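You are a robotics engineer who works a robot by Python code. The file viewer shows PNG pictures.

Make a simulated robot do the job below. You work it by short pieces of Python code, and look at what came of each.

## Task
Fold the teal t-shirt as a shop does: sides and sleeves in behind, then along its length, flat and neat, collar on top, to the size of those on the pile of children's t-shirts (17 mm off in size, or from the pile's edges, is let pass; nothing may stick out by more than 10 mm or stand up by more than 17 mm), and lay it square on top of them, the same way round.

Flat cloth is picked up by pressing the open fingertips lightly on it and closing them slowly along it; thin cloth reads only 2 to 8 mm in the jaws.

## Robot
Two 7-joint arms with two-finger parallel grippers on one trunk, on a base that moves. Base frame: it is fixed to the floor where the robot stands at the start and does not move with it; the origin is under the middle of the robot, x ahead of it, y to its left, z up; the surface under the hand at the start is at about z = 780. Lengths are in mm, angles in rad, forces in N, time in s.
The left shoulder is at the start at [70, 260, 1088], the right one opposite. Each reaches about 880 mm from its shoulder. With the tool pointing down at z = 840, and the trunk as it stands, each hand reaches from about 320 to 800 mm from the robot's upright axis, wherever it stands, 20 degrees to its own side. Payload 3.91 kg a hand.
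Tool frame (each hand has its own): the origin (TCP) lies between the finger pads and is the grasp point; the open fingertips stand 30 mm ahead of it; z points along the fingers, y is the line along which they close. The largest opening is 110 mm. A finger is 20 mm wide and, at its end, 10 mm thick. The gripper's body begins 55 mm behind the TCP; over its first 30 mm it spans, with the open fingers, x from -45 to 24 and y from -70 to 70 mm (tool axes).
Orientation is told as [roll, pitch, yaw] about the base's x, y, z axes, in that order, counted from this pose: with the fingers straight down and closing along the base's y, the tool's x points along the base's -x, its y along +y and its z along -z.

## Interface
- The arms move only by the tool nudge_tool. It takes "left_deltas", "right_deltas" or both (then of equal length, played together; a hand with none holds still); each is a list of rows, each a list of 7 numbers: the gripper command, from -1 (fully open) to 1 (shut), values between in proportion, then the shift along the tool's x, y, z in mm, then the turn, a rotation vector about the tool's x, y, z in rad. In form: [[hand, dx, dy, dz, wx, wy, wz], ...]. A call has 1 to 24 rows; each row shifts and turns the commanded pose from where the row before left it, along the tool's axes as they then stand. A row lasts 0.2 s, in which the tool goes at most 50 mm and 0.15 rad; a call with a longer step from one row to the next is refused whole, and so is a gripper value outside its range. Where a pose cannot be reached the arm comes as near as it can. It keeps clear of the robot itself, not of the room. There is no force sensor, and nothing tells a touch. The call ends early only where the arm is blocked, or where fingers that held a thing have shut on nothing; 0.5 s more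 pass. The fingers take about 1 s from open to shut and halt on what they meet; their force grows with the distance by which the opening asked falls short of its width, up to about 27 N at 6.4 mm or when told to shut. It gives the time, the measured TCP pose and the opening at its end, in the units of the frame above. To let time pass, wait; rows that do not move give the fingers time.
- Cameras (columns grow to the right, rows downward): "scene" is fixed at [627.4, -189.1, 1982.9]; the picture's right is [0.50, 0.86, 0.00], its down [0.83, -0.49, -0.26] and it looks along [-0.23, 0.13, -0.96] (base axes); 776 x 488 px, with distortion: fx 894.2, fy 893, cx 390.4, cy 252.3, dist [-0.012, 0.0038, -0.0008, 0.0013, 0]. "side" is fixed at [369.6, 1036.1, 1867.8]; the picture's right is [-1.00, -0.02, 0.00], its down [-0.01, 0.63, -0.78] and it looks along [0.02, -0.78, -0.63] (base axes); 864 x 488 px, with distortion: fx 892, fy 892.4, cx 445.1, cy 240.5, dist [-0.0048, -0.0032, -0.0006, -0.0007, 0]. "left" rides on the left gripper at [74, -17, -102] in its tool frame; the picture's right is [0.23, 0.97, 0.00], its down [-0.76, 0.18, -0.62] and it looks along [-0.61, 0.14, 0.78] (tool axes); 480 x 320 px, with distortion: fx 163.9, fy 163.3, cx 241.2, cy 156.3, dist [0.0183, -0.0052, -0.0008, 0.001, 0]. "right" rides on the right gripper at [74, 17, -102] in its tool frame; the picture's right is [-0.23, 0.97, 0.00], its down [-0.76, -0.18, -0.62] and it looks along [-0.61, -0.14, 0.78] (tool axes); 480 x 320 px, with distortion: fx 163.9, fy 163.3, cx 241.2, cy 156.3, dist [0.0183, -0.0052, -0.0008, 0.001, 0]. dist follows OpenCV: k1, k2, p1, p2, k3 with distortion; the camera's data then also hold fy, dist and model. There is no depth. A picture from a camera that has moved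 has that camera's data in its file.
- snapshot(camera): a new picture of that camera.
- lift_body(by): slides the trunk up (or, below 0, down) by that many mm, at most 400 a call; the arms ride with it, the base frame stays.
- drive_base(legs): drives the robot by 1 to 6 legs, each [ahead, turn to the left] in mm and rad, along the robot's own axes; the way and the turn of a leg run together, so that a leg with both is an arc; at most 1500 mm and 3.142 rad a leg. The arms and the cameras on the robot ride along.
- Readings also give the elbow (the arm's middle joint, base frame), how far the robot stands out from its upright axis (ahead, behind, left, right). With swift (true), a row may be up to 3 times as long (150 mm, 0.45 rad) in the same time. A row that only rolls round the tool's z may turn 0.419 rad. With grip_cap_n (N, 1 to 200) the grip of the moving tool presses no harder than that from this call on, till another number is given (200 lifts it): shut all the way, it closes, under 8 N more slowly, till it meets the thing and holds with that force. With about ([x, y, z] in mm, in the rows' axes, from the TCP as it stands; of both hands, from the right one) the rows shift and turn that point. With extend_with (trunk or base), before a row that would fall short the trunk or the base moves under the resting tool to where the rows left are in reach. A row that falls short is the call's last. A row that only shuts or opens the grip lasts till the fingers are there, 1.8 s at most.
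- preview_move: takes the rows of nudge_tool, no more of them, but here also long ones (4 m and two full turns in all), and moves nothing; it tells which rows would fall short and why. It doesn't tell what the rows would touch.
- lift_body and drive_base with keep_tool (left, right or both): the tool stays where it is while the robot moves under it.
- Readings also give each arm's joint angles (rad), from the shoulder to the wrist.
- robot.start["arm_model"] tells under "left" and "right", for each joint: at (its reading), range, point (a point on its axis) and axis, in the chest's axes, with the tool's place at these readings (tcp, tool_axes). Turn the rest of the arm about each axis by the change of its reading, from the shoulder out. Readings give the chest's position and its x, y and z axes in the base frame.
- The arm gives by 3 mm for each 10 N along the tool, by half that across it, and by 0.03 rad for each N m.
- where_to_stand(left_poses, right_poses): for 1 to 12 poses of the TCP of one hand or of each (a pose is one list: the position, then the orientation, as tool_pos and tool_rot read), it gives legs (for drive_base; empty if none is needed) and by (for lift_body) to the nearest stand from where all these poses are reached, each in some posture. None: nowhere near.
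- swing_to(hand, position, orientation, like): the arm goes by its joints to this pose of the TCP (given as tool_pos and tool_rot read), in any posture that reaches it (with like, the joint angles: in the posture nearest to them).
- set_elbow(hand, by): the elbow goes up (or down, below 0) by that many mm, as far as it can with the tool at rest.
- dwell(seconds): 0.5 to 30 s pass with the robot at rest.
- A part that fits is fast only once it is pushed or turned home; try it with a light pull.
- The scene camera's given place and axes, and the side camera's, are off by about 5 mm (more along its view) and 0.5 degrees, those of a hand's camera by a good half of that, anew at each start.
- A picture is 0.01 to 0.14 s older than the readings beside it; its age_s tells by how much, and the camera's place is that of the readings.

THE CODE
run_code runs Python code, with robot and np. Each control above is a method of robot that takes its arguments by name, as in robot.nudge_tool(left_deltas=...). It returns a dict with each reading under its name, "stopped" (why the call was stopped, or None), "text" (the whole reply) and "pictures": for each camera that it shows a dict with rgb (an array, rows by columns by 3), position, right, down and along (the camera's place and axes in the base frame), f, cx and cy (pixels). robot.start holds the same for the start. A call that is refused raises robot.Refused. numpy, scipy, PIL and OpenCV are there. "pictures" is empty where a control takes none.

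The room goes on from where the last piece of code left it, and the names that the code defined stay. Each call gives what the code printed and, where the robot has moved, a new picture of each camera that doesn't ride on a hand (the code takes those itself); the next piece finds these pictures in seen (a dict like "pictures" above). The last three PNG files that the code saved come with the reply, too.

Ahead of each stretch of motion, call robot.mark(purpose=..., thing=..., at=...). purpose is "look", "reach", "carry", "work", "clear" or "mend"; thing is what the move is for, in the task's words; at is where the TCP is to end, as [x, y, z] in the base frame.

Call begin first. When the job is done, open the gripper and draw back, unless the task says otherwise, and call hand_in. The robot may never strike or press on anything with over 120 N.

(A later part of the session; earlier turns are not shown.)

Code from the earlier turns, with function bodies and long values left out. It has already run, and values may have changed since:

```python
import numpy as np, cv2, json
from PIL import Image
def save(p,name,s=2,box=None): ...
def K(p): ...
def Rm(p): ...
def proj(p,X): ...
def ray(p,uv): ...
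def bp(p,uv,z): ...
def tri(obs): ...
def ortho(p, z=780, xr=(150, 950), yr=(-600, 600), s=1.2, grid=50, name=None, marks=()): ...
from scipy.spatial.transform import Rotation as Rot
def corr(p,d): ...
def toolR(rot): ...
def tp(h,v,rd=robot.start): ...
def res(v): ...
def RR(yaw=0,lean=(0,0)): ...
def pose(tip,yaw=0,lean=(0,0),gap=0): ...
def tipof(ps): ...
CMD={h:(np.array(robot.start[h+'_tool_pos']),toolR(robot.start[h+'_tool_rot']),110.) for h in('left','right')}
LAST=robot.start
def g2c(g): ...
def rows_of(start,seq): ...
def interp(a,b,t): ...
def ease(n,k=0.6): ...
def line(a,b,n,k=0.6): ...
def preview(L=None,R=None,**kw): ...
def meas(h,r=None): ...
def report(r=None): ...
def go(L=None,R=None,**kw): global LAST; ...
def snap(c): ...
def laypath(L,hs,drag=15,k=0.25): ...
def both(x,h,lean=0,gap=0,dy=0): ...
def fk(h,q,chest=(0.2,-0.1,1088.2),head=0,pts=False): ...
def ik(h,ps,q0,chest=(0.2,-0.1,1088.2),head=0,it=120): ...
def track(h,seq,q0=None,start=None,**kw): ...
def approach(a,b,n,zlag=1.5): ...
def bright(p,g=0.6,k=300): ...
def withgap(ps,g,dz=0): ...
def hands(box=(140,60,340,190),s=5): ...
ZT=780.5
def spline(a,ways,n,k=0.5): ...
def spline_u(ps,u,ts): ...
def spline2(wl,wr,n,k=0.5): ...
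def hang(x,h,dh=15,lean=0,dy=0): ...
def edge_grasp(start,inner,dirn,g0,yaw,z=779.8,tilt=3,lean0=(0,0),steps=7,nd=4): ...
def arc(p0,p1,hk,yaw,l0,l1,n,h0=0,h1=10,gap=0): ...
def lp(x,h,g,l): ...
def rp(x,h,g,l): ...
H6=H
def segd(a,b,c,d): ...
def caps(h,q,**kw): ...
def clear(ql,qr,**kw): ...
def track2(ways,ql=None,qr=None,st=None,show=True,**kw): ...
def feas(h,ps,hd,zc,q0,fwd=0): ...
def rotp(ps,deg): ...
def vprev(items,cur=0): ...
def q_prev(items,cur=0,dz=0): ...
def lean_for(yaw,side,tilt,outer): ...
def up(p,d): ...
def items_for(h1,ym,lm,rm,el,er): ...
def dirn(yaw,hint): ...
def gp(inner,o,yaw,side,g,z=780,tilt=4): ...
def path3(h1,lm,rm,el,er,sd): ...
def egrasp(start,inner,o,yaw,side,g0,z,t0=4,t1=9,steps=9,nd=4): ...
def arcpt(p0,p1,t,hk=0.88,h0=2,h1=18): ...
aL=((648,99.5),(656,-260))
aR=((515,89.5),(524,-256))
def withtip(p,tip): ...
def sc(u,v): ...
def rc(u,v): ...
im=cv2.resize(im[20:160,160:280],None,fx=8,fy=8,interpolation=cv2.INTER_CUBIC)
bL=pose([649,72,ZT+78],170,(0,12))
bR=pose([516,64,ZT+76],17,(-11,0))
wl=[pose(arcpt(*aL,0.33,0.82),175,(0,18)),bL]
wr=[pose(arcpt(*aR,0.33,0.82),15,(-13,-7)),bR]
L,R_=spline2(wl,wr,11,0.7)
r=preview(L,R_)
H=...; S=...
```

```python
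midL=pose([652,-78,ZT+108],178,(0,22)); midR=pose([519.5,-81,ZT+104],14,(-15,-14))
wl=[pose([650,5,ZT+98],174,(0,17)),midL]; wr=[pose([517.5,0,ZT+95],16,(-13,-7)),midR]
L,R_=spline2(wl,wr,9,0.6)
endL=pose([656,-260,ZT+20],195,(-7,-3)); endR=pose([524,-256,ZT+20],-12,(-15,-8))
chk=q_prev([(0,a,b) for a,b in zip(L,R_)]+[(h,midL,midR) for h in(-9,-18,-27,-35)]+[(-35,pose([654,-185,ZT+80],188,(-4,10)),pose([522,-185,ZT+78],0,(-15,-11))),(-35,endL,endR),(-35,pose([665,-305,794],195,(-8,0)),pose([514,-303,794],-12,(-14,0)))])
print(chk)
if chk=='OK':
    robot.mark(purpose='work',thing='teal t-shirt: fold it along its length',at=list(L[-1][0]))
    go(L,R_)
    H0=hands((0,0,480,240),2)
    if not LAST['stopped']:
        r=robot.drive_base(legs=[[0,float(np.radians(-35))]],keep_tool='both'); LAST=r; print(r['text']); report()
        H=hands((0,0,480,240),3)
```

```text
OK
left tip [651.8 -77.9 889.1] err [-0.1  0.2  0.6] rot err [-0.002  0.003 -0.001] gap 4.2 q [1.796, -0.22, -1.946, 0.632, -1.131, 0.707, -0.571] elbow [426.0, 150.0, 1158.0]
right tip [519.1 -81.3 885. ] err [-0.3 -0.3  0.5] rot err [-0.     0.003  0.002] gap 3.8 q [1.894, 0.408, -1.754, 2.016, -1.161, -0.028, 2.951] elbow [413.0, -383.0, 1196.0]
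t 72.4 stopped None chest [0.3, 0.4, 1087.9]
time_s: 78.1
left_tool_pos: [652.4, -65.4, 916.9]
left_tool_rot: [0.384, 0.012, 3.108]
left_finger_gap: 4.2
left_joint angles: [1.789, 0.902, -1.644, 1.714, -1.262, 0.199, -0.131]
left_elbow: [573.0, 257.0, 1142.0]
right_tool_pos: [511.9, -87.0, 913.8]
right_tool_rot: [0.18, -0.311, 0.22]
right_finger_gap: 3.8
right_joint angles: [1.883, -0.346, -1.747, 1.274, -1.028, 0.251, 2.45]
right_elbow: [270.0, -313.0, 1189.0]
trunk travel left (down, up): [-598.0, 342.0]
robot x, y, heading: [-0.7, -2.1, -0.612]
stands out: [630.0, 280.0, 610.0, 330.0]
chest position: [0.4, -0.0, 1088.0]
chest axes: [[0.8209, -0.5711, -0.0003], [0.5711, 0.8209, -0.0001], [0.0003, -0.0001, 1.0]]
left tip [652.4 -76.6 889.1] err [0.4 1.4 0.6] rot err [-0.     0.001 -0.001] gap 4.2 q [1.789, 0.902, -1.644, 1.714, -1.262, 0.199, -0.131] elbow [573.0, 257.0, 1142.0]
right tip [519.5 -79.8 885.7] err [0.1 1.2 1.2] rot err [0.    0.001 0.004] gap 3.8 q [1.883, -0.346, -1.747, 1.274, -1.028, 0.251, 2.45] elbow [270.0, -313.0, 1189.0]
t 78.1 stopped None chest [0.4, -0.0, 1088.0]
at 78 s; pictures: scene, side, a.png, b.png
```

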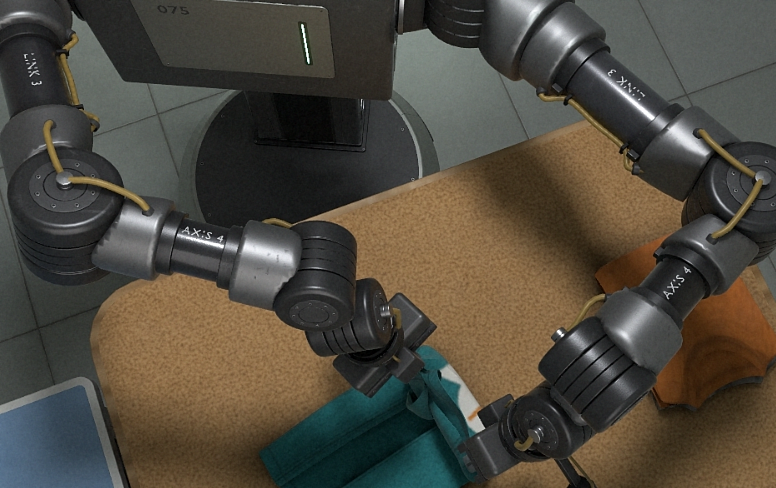

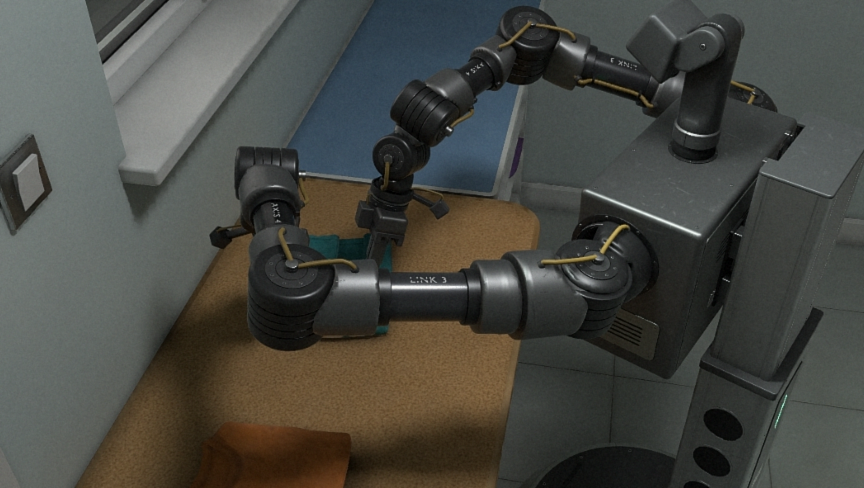

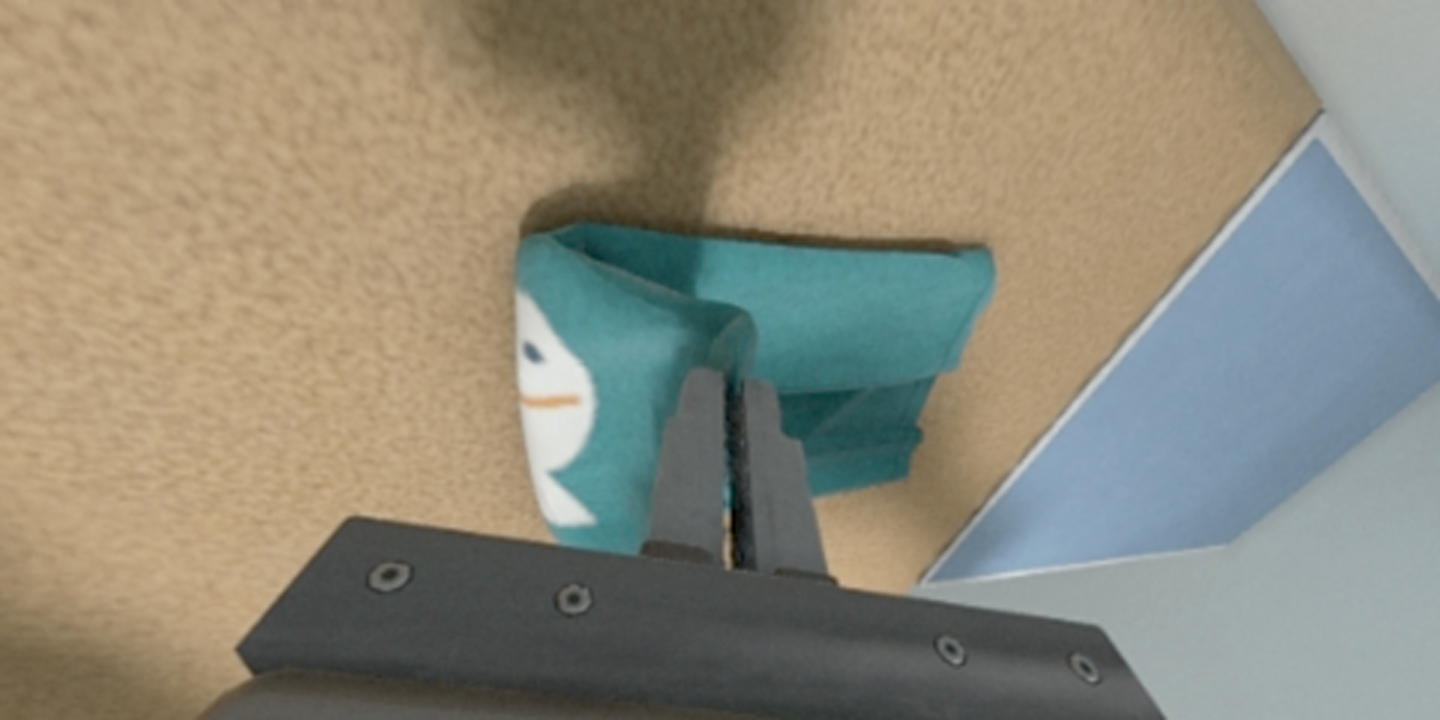

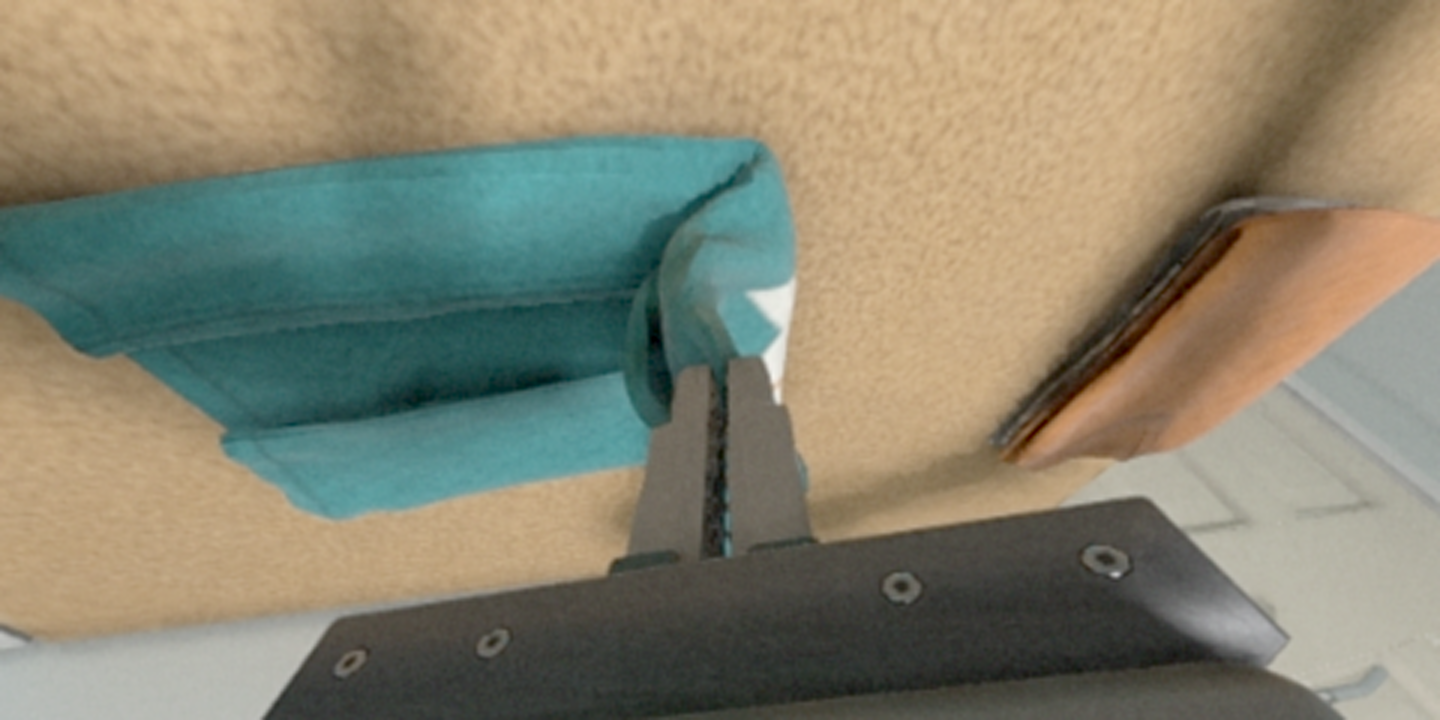

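```python
for h in('left','right'):
    c=CMD[h]; CMD[h]=(c[0]+np.array([0.4,1.2,0]),c[1],c[2])
endL=pose([656,-256,ZT+23],195,(-7,-3)); endR=pose([524,-252,ZT+23],-12,(-15,-8))
wl=[pose([654,-165,ZT+96],186,(-3,12)),pose([655,-228,ZT+58],192,(-6,2)),endL]; wr=[pose([522,-165,ZT+93],2,(-15,-12)),pose([523,-225,ZT+57],-8,(-15,-9)),endR]
L,R_=spline2(wl,wr,13,0.6)
r=preview(L,R_)
if 'every row is in reach' in r['text']:
    robot.mark(purpose='work',thing='teal t-shirt: fold it along its length',at=list(L[-1][0]))
    go(L,R_)
    H=hands((0,0,480,240),3); S=snap('scene'); Sd=snap('side')
    ortho(bright(S),z=795,name='o1.png',xr=(440,740),yr=(-350,0),s=3,grid=20)
```

```text
every row is in reach
left tip [ 655.5 -255.4  804.4] err [-0.4  0.6  0.9] rot err [0.002 0.001 0.001] gap 4.5 q [1.749, -0.016, -2.19, 0.787, -1.276, 0.433, 0.124] elbow [496.0, -66.0, 1137.0]
right tip [ 524.5 -251.1  804.9] err [0.3 0.9 1.4] rot err [-0.    -0.004  0.002] gap 3.8 q [1.707, -0.082, -1.824, 1.292, -1.061, 0.11, 2.597] elbow [250.0, -416.0, 1131.0]
t 81.3 stopped None chest [0.3, 0.5, 1087.9]
at 81 s; pictures: scene, side, a.png, b.png, o1.png
```

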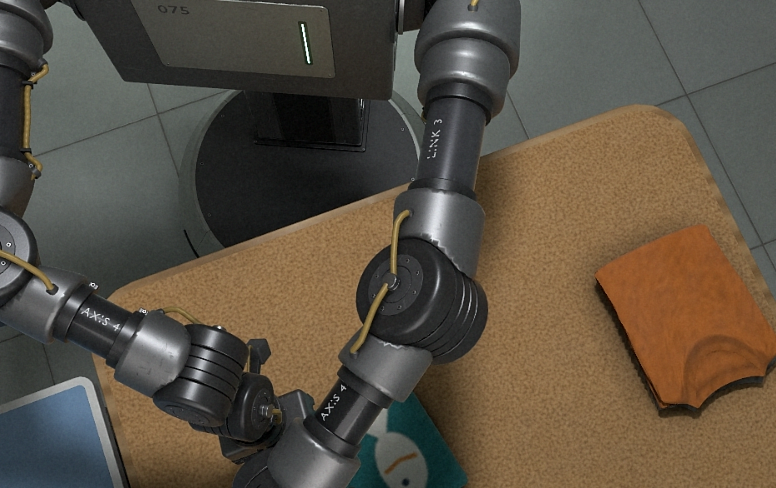

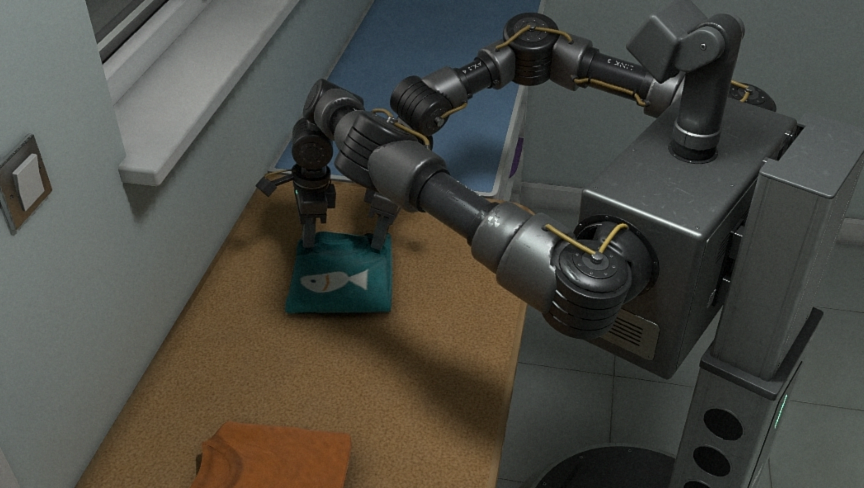

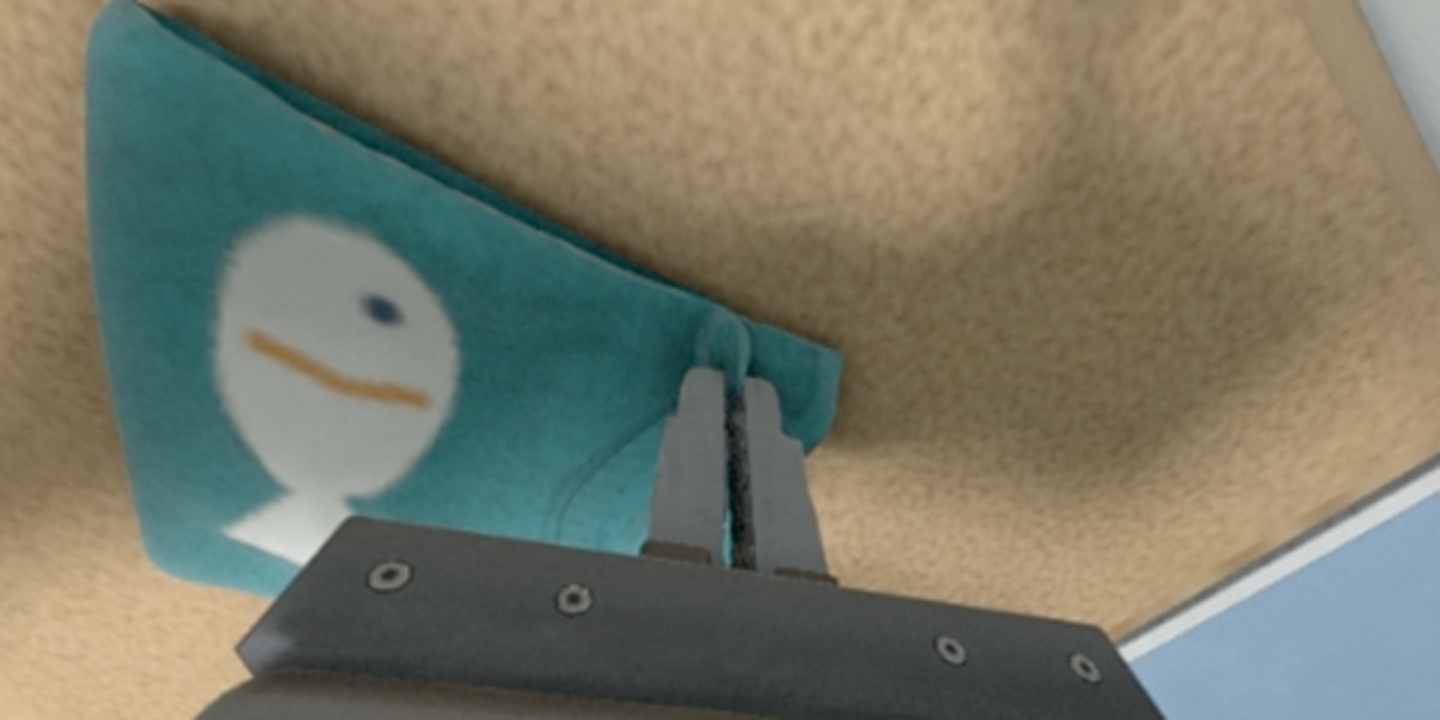

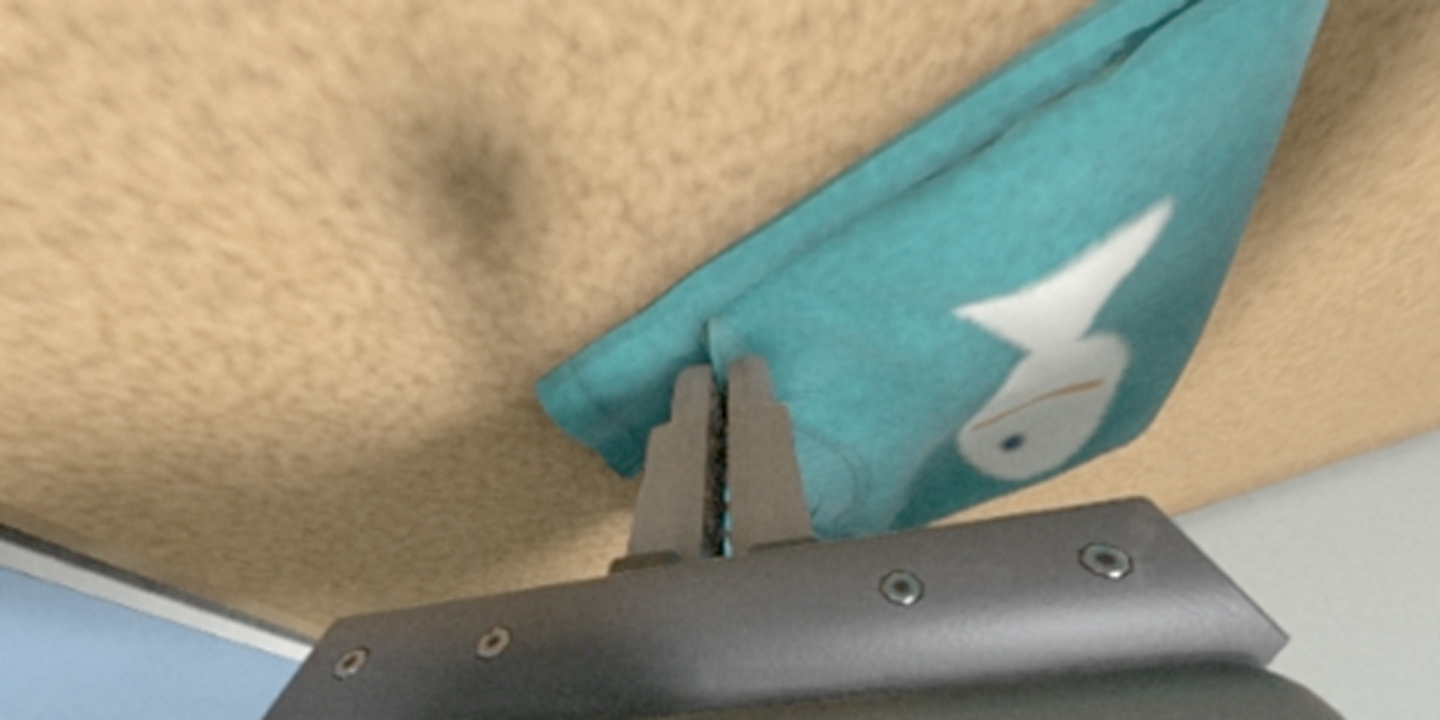

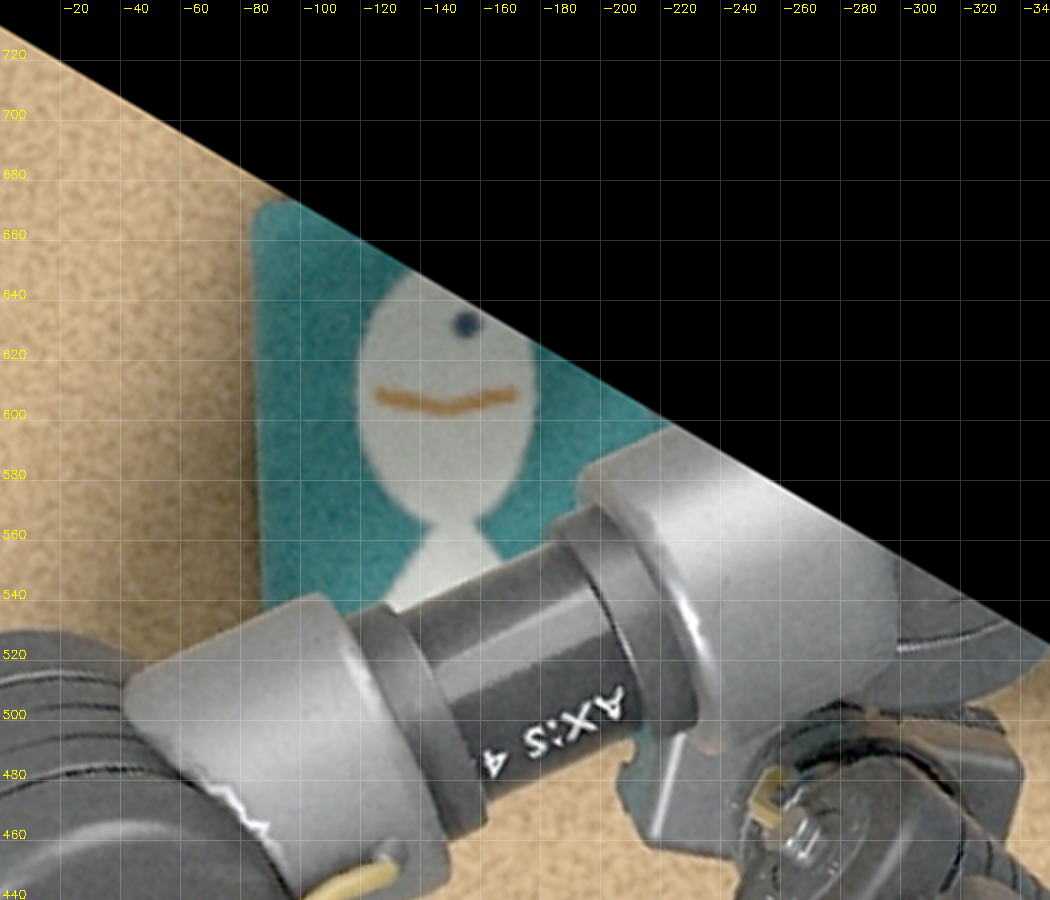

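```python
print('eye',tri([(H['left'],(382/3-.5,310/3-.5)),(H['right'],(1013/3-.5,442/3-.5)),(S,(405.5,482))]))
print('tail a',tri([(H['left'],(222/3-.5,531/3-.5)),(H['right'],(1172/3-.5,197/3-.5))]))
print('stripe a',tri([(H['left'],(247/3-.5,338/3-.5)),(H['right'],(1100/3-.5,383/3-.5))]))
print('stripe b',tri([(H['left'],(428/3-.5,402/3-.5)),(H['right'],(973/3-.5,428/3-.5))]))
ortho(bright(H['left']),z=792,xr=(460,720),yr=(-340,-60),s=3,grid=20,name='o1.png')
ortho(bright(H['right']),z=788,xr=(460,720),yr=(-340,-60),s=3,grid=20,name='o2.png')
save(bright(Sd),'a.png',7,(270,205,410,330))
```

```text
eye (array([ 631.18118301, -156.30006159,  798.96651789]), [1.1004816052439932, 0.8384348026516858, 1.446299075180811])
tail a (array([ 531.06170497, -125.38960907,  808.14869538]), [0.6795394533052833, 0.6795394533051672])
stripe a (array([ 606.9685058 , -127.6534531 ,  804.33609935]), [0.5765798149179305, 0.5765798149180095])
stripe b (array([ 607.08132583, -174.30221229,  799.18068797]), [0.50098396548742, 0.5009839654875063])
at 81 s; pictures: o1.png, o2.png, a.png
```

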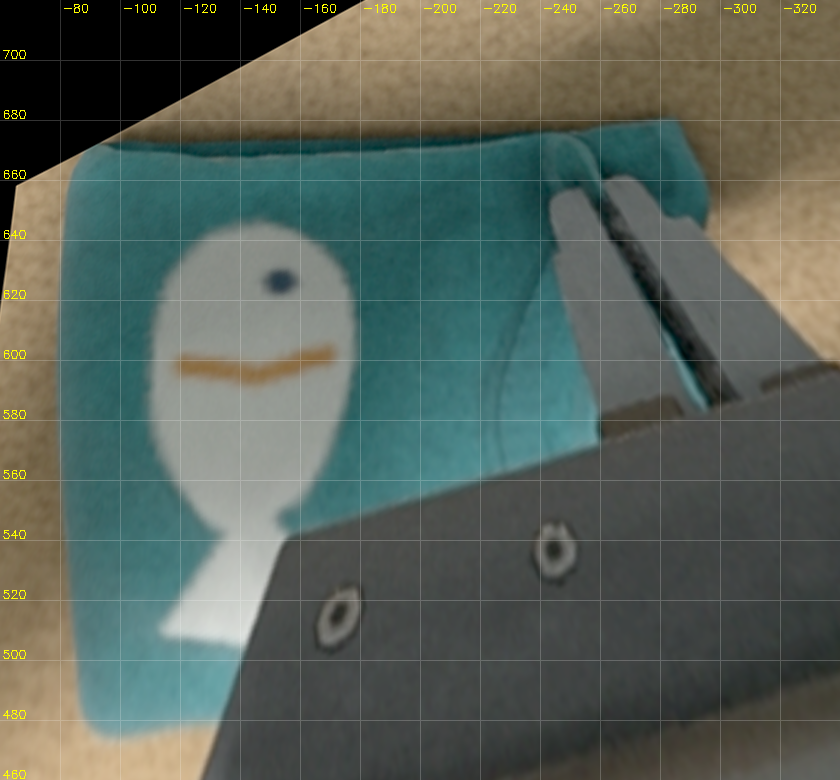

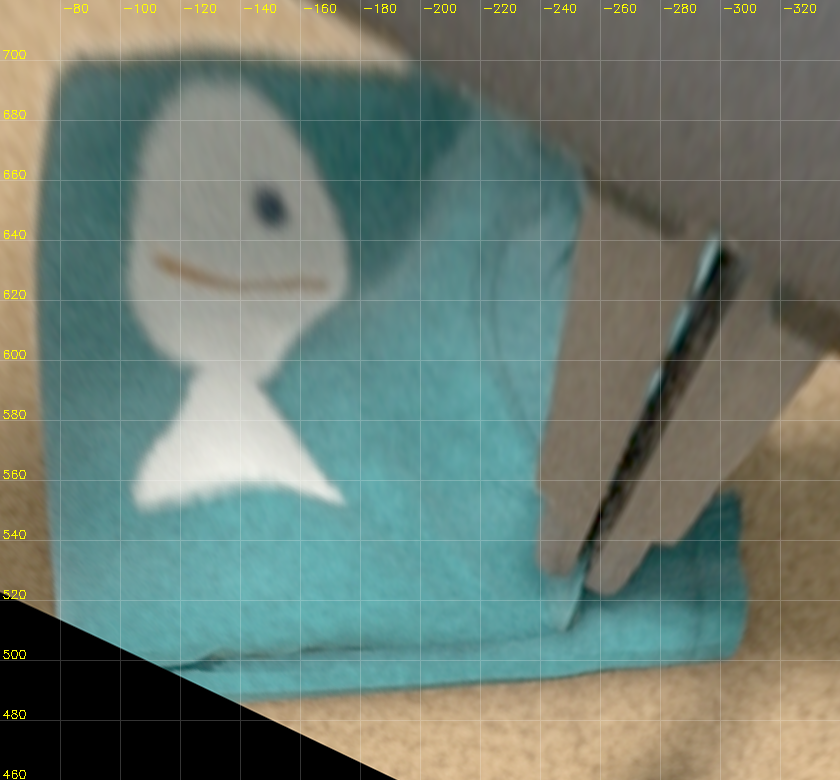

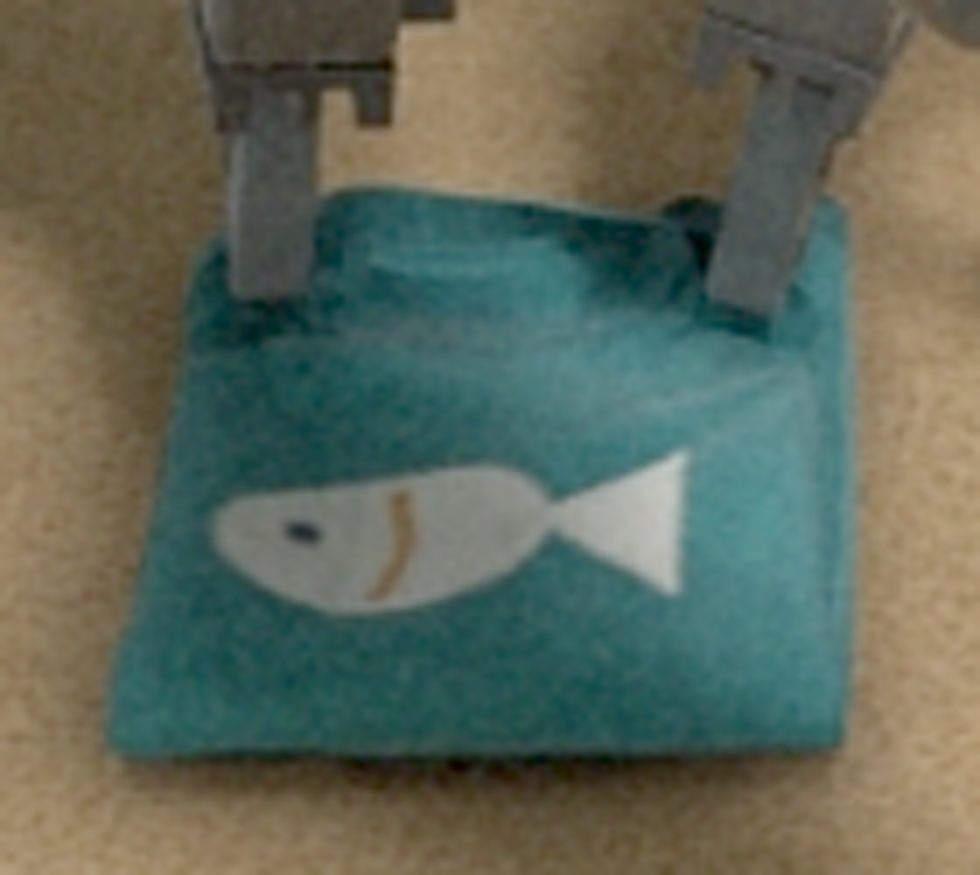

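```python
dL=dirn(195,(0,-1)); dR=dirn(-12,(0,-1)); pL=np.array([656,-260.5]); pR=np.array([521.5,-262])
def wp(p,d,s,h,g,yaw,ln): 
    c=p+d*s; return pose([c[0],c[1],ZT+h],yaw,ln,g)
prof=[(-2,20,0,1),(0,17,0,1),(4,17,11,.6),(8,17,18,.2),(16,16.5,18,0),(25,16,18,0),(34,15,18,0),(43,15,18,0),(50,18,18,0),(50,32,22,0),(42,52,30,0)]
L=[wp(pL,dL*np.array([0.6,1]),s,h,g,195,(-8,-3*k+(2 if k==0 else 0))) for s,h,g,k in prof]
R_=[wp(pR,dR*np.array([0.6,1]),s,h+1,g,-12,(-15,-8*k+(2 if k==0 else 0))) for s,h,g,k in prof]
r=preview(L,R_)
if 'every row is in reach' in r['text']:
    robot.mark(purpose='clear',thing='teal t-shirt: let go of the lengthwise fold',at=list(L[-1][0]))
    go(L,R_)
    H=hands((0,0,480,240),3); S=snap('scene'); Sd=snap('side')
    save(bright(Sd),'c.png',7,(270,205,410,330))
```

```text
every row is in reach
left tip [ 662.5 -300.6  833.4] err [0.1 0.5 0.9] rot err [-0.001  0.004 -0.001] gap 29.7 q [1.751, -0.129, -2.26, 0.557, -1.243, 0.569, 0.056] elbow [468.0, -97.0, 1135.0]
right tip [ 516.5 -302.2  834.9] err [0.3 0.7 1.4] rot err [0.002 0.001 0.007] gap 30.1 q [1.817, -0.077, -1.89, 1.328, -1.141, 0.105, 2.609] elbow [243.0, -414.0, 1170.0]
t 84.1 stopped None chest [0.3, 0.1, 1087.7]
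at 84 s; pictures: scene, side, a.png, b.png, c.png
```

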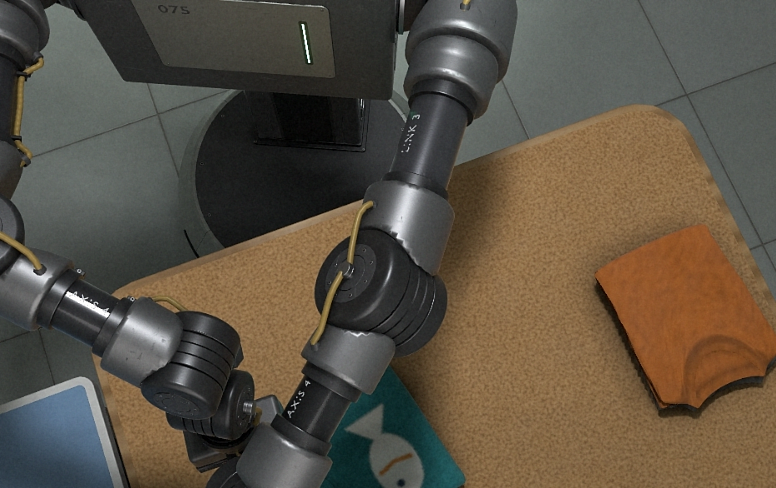

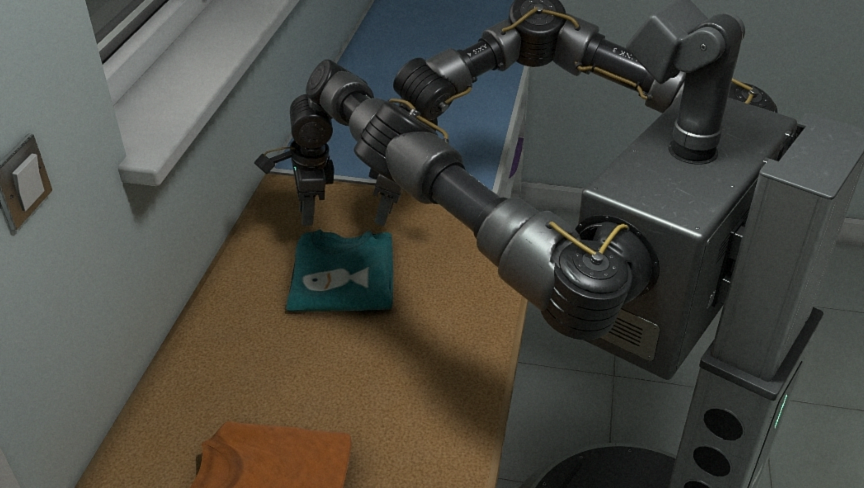

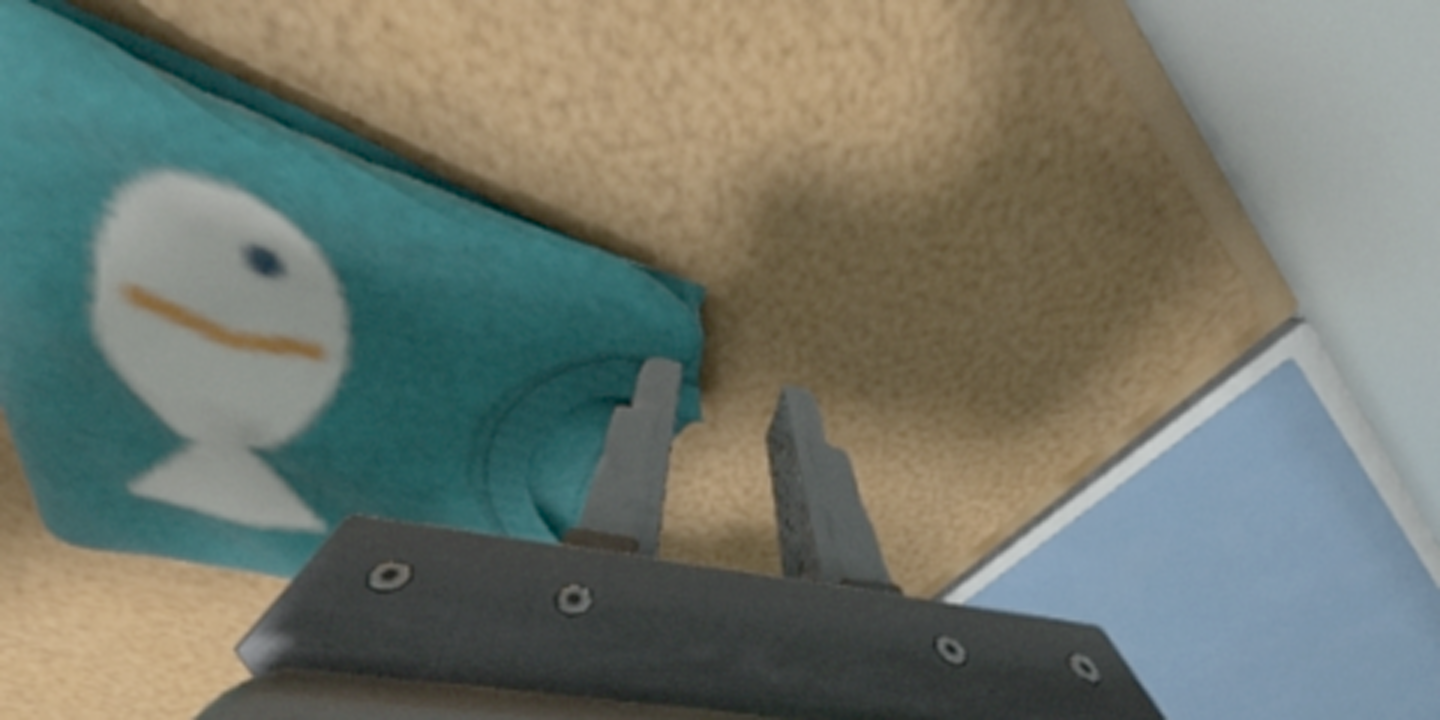

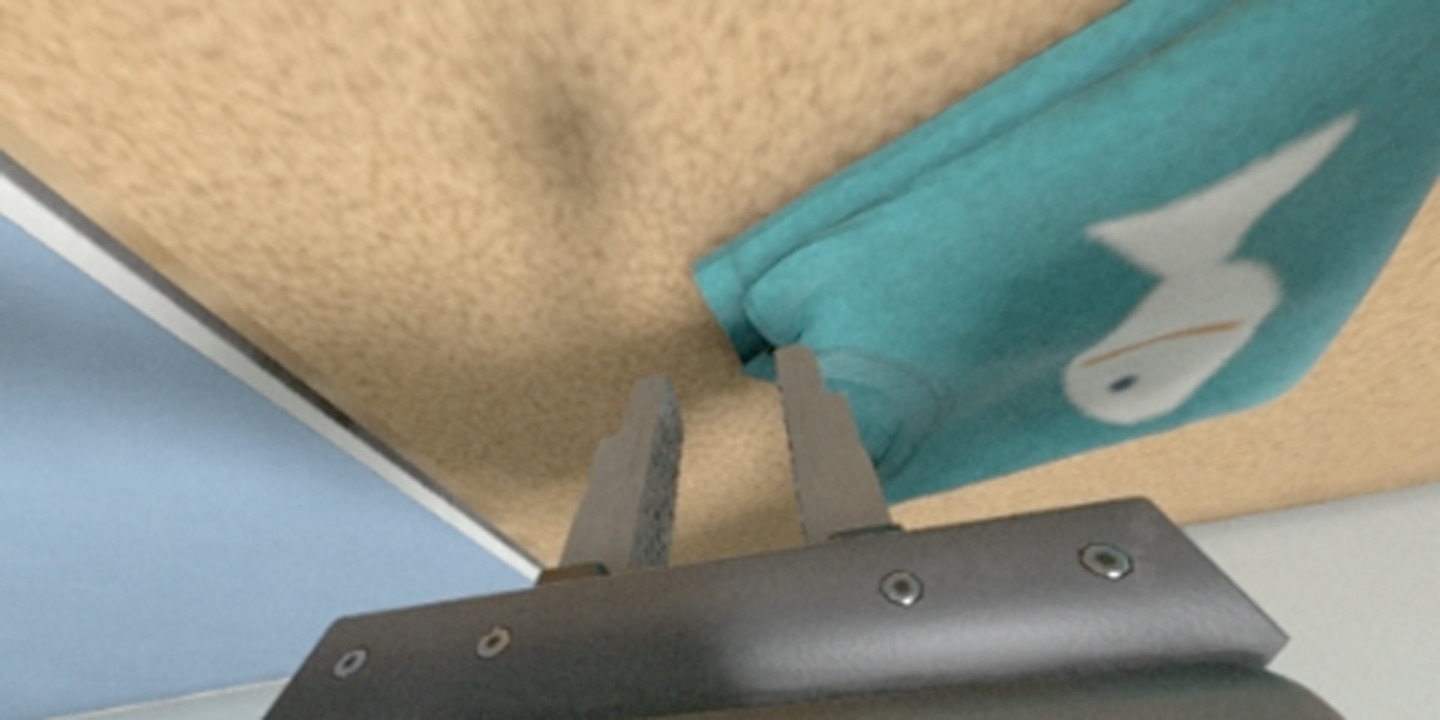

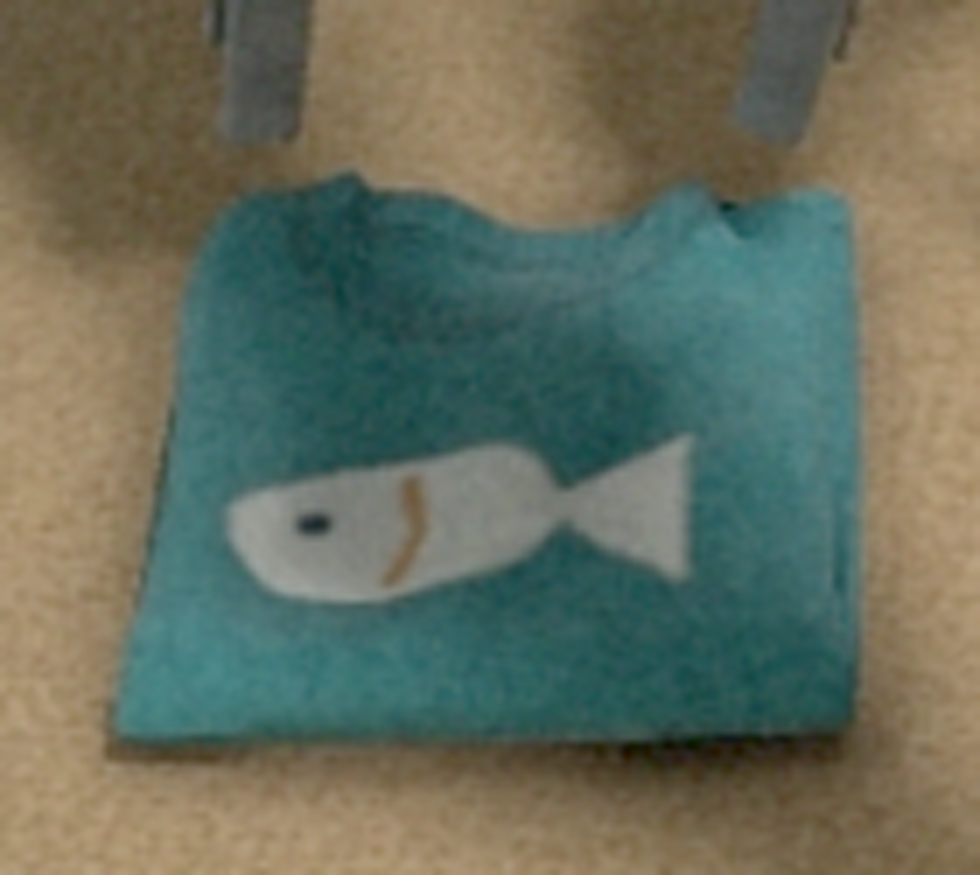

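```python
def t3(u,v): return (u/3-.5,v/3-.5)
def sd7(u,v): return (270+u/7-.5,205+v/7-.5)
for nm,o in [('eye',[(H['left'],t3(263,260)),(H['right'],t3(1123,383)),(Sd,sd7(315,523))]),
 ('tail a',[(H['left'],t3(127,488)),(H['right'],t3(1360,112)),(Sd,sd7(688,585))]),
 ('tail b',[(H['left'],t3(328,529)),(H['right'],t3(1086,232)),(Sd,sd7(694,433))]),
 ('stripe a',[(H['left'],t3(123,290)),(H['right'],t3(1240,324)),(Sd,sd7(388,585))]),
 ('stripe b',[(H['left'],t3(324,354)),(H['right'],t3(1084,364)),(Sd,sd7(412,478))]),
 ('neck',[(H['left'],t3(215,446)),(H['right'],t3(1195,268)),(Sd,sd7(565,503))]),
 ('collar far',[(H['left'],t3(702,420)),(Sd,sd7(352,172))]),
 ('collar near',[(H['right'],t3(742,371)),(Sd,sd7(698,182))])]:
    X,e=tri(o); print(nm,X.round(1),np.round(e,1))
ortho(bright(H['left']),z=792,xr=(460,720),yr=(-340,-60),s=3,grid=20,name='o1.png')
ortho(bright(H['right']),z=790,xr=(460,720),yr=(-340,-60),s=3,grid=20,name='o2.png')
ortho(bright(S),z=798,xr=(460,720),yr=(-340,-60),s=3,grid=20,name='o3.png')
H7=H;S7=S;Sd7=Sd
```

```text
eye [ 629.2 -162.1  797. ] [1.2 0.8 1.1]
tail a [ 530.2 -131.2  806.7] [1.3 0.8 1.2]
tail b [ 534.4 -191.9  805.2] [1.2 0.8 1.3]
stripe a [ 605.8 -131.9  803.4] [1.3 0.6 1.2]
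stripe b [ 606.1 -180.3  797.8] [1.6 0.6 1.6]
neck [ 563.3 -158.6  808.8] [1.7 1.2 1.4]
collar far [ 638.3 -306.2  798.9] [1.6 1.6]
collar near [ 544.3 -306.4  795.8] [0. 0.]
at 84 s; pictures: o1.png, o2.png, o3.png
```

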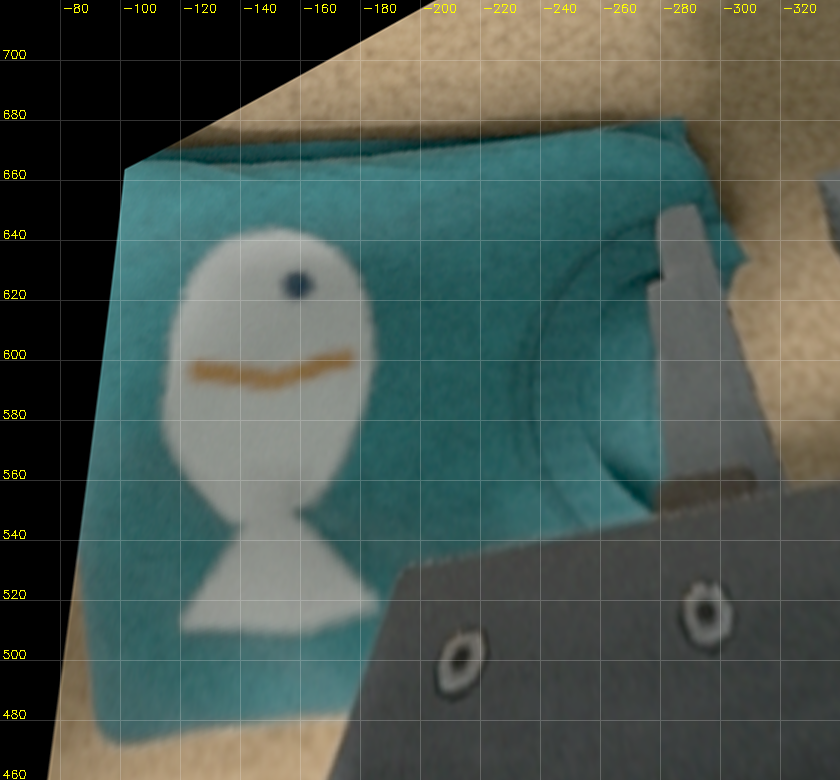

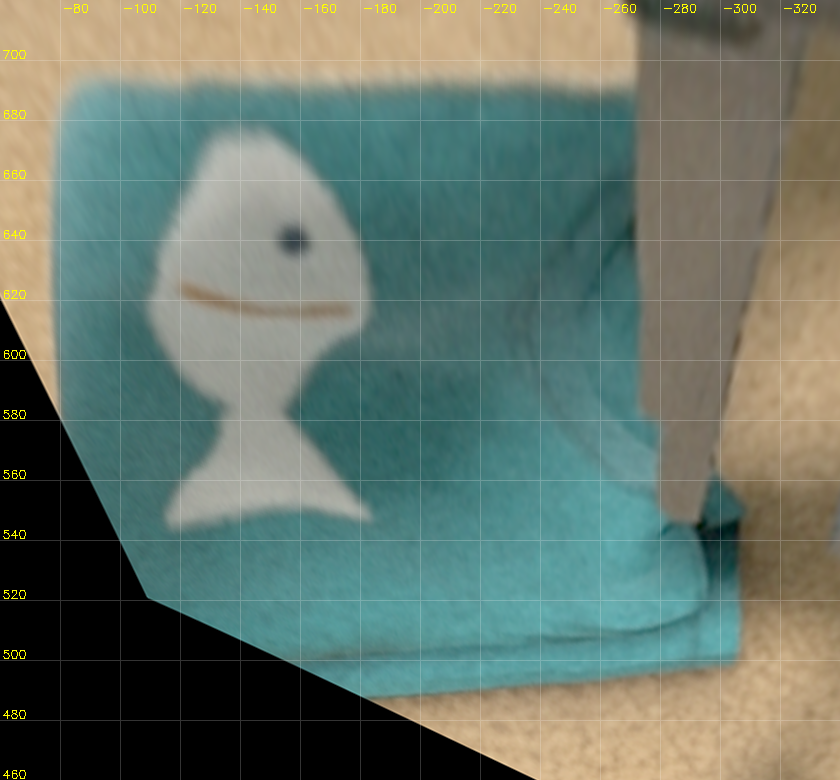

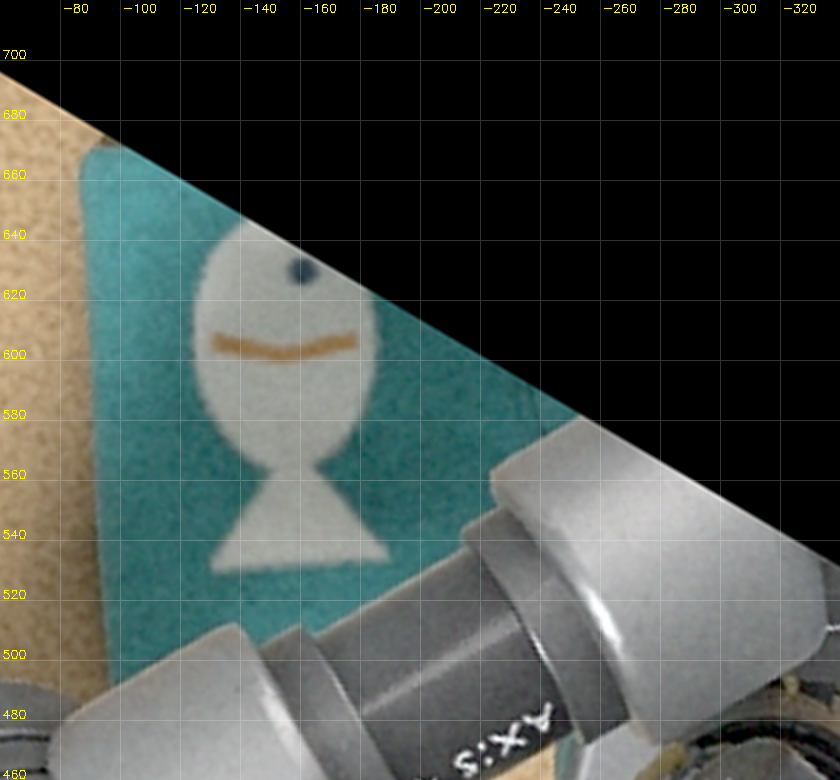

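```python
yw=93.5
oL=dirn(yw,(1,0)); oR=-oL
def sp(inner,o,g,z,tilt,side=-10,yaw=yw):
    c=np.array(inner)+o*max(g,8)/2; return pose([c[0],c[1],z],yaw,lean_for(yaw,side,tilt,o),g)
inL=np.array([635,-244.]); inR=np.array([536,-250.])
def rigid(ps,c0,c1,ang,dz=0,pitch=0):
    """move a pose with the bundle: centre c0 -> c1, turned by ang deg"""
    B=Rot.from_euler('z',ang,degrees=True).as_matrix()
    tip=B@(tipof(ps)-np.r_[c0,0])+np.r_[c1,dz]; R=B@ps[1]
    if pitch: 
        ax=B@np.r_[oL,0]; R=Rot.from_rotvec(ax*np.radians(pitch)).as_matrix()@R
    return (tip-30*R[:,2],R,ps[2])
gL=sp(inL,oL,0,786,15); gR=sp(inR,oR,0,786,15); c0=(inL+inR)/2
print(lean_for(yw,-10,0,oL))
def car(c,ang,dz,pitch=0): return rigid(gL,c0,c,ang,dz,pitch),rigid(gR,c0,c,ang,dz,pitch)
def rz(c,deg): return (Rot.from_euler('z',deg,degrees=True).as_matrix()@np.r_[c,0])[:2]
for h2 in (12,15,18):
  for pt in (0,-6):
    cA=np.array([575,286.]); cF=np.array([688,273.])
    pre=rz(cA,-35-h2); a0=81.5-(h2+35)
    items=[(-35,pose([662,-275,835],145,(-1,6),40),pose([514,-280,835],40,(-12,6),40)),(-35,sp(inL,oL,48,812,8),sp(inR,oR,48,812,8)),(-35,sp(inL,oL,48,784,8),sp(inR,oR,48,784,8)),(-35,gL,gR),
      (-35,*car(c0,0,100,-10)),(-35,*car(pre,a0,200,-20)),(h2,*car((630,280),81.5,130,-15)),(h2,*car(cF,81.5,40,pt)),
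      (h2,pose([692,365,828],175,(-10+pt,0),18),pose([678,182,828],175,(-10+pt,0),18))]
    print(h2,pt,q_prev(items,cur=-35))
```

```text
(np.float64(-0.6104853953485678), np.float64(9.98134798421867))
12 0 r:row 9 (row 9: joint 2, 3 at its end ; short by 13.0 mm and 0.122
12 -6 r:row 9 (row 9: joint 2 at its end ; short by 8.0 mm and 0.07
15 0 l:row 9 (row 9: joint 3 at its end ; short by 16.0 mm and 0.14
15 -6 OK
18 0 l:row 8, 9 (row 8: joint 3 at its end ; short by 11.0 mm and 0.017
18 -6 OK
at 84 s; pictures: scene, side
```

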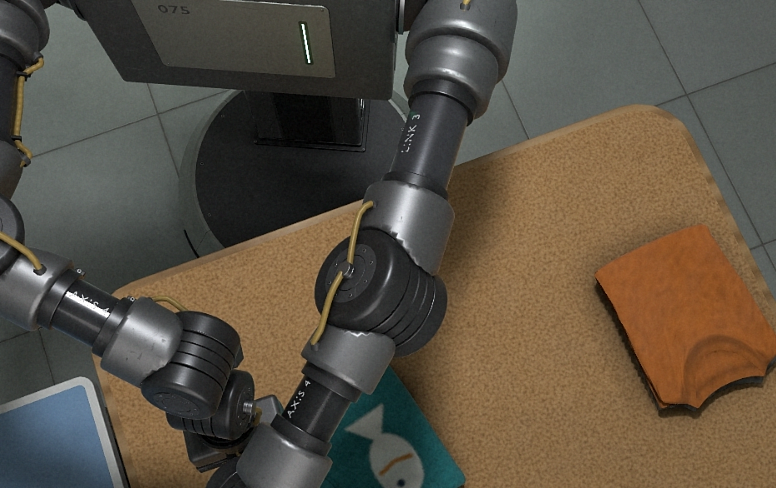

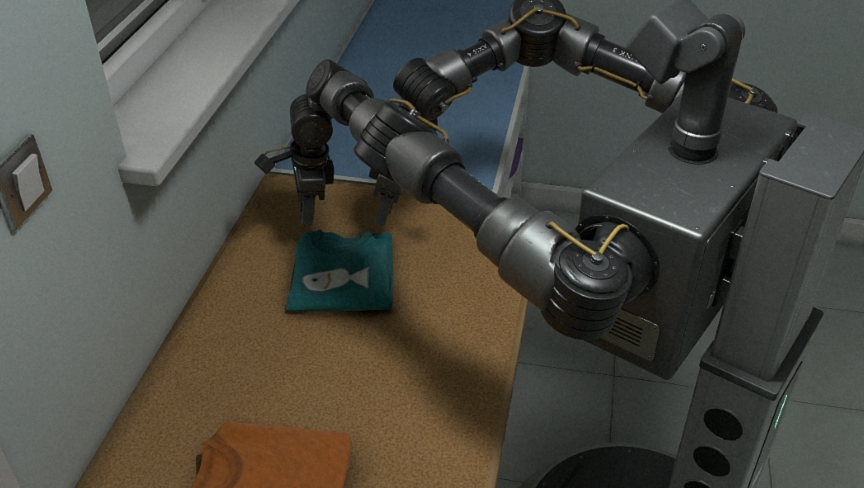

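```python
inL=np.array([634.5,-238.]); inR=np.array([536,-244.]); SIDE=-13
Lg=sp(inL,oL,48,812,7.5,SIDE); Rg=sp(inR,oR,48,812,7.5,SIDE)
L,R_=spline2([pose([662,-272,836],145,(-1,7),40),Lg],[pose([513,-276,837],40,(-12,7),40),Rg],16,0.3)
r=preview(L,R_)
if 'every row is in reach' in r['text']:
    robot.mark(purpose='reach',thing='folded teal t-shirt, both side edges near the collar',at=list(Lg[0]))
    go(L,R_)
    H={c:snap(c) for c in('left','right')}; Sd=snap('side')
    ortho(bright(H['left']),z=790,xr=(460,720),yr=(-340,-120),s=3.5,grid=20,name='o1.png')
    ortho(bright(H['right']),z=790,xr=(460,720),yr=(-340,-120),s=3.5,grid=20,name='o2.png')
    save(bright(Sd),'c.png',7,(270,205,410,330))
```

```text
every row is in reach
left tip [ 658.  -236.5  813. ] err [-0.4  0.1  1. ] rot err [-0.003  0.001 -0.003] gap 47.6 q [1.822, 0.279, -2.22, 1.094, -0.885, 0.607, -1.501] elbow [550.0, 32.0, 1162.0]
right tip [ 512.1 -246.   813.4] err [ 0.  -0.6  1.4] rot err [0.001 0.    0.006] gap 46.2 q [1.885, -0.401, -2.107, 1.164, -1.166, 0.279, 0.904] elbow [275.0, -298.0, 1177.0]
t 87.8 stopped None chest [0.1, -0.1, 1087.4]
at 88 s; pictures: scene, side, o1.png, o2.png, c.png
```

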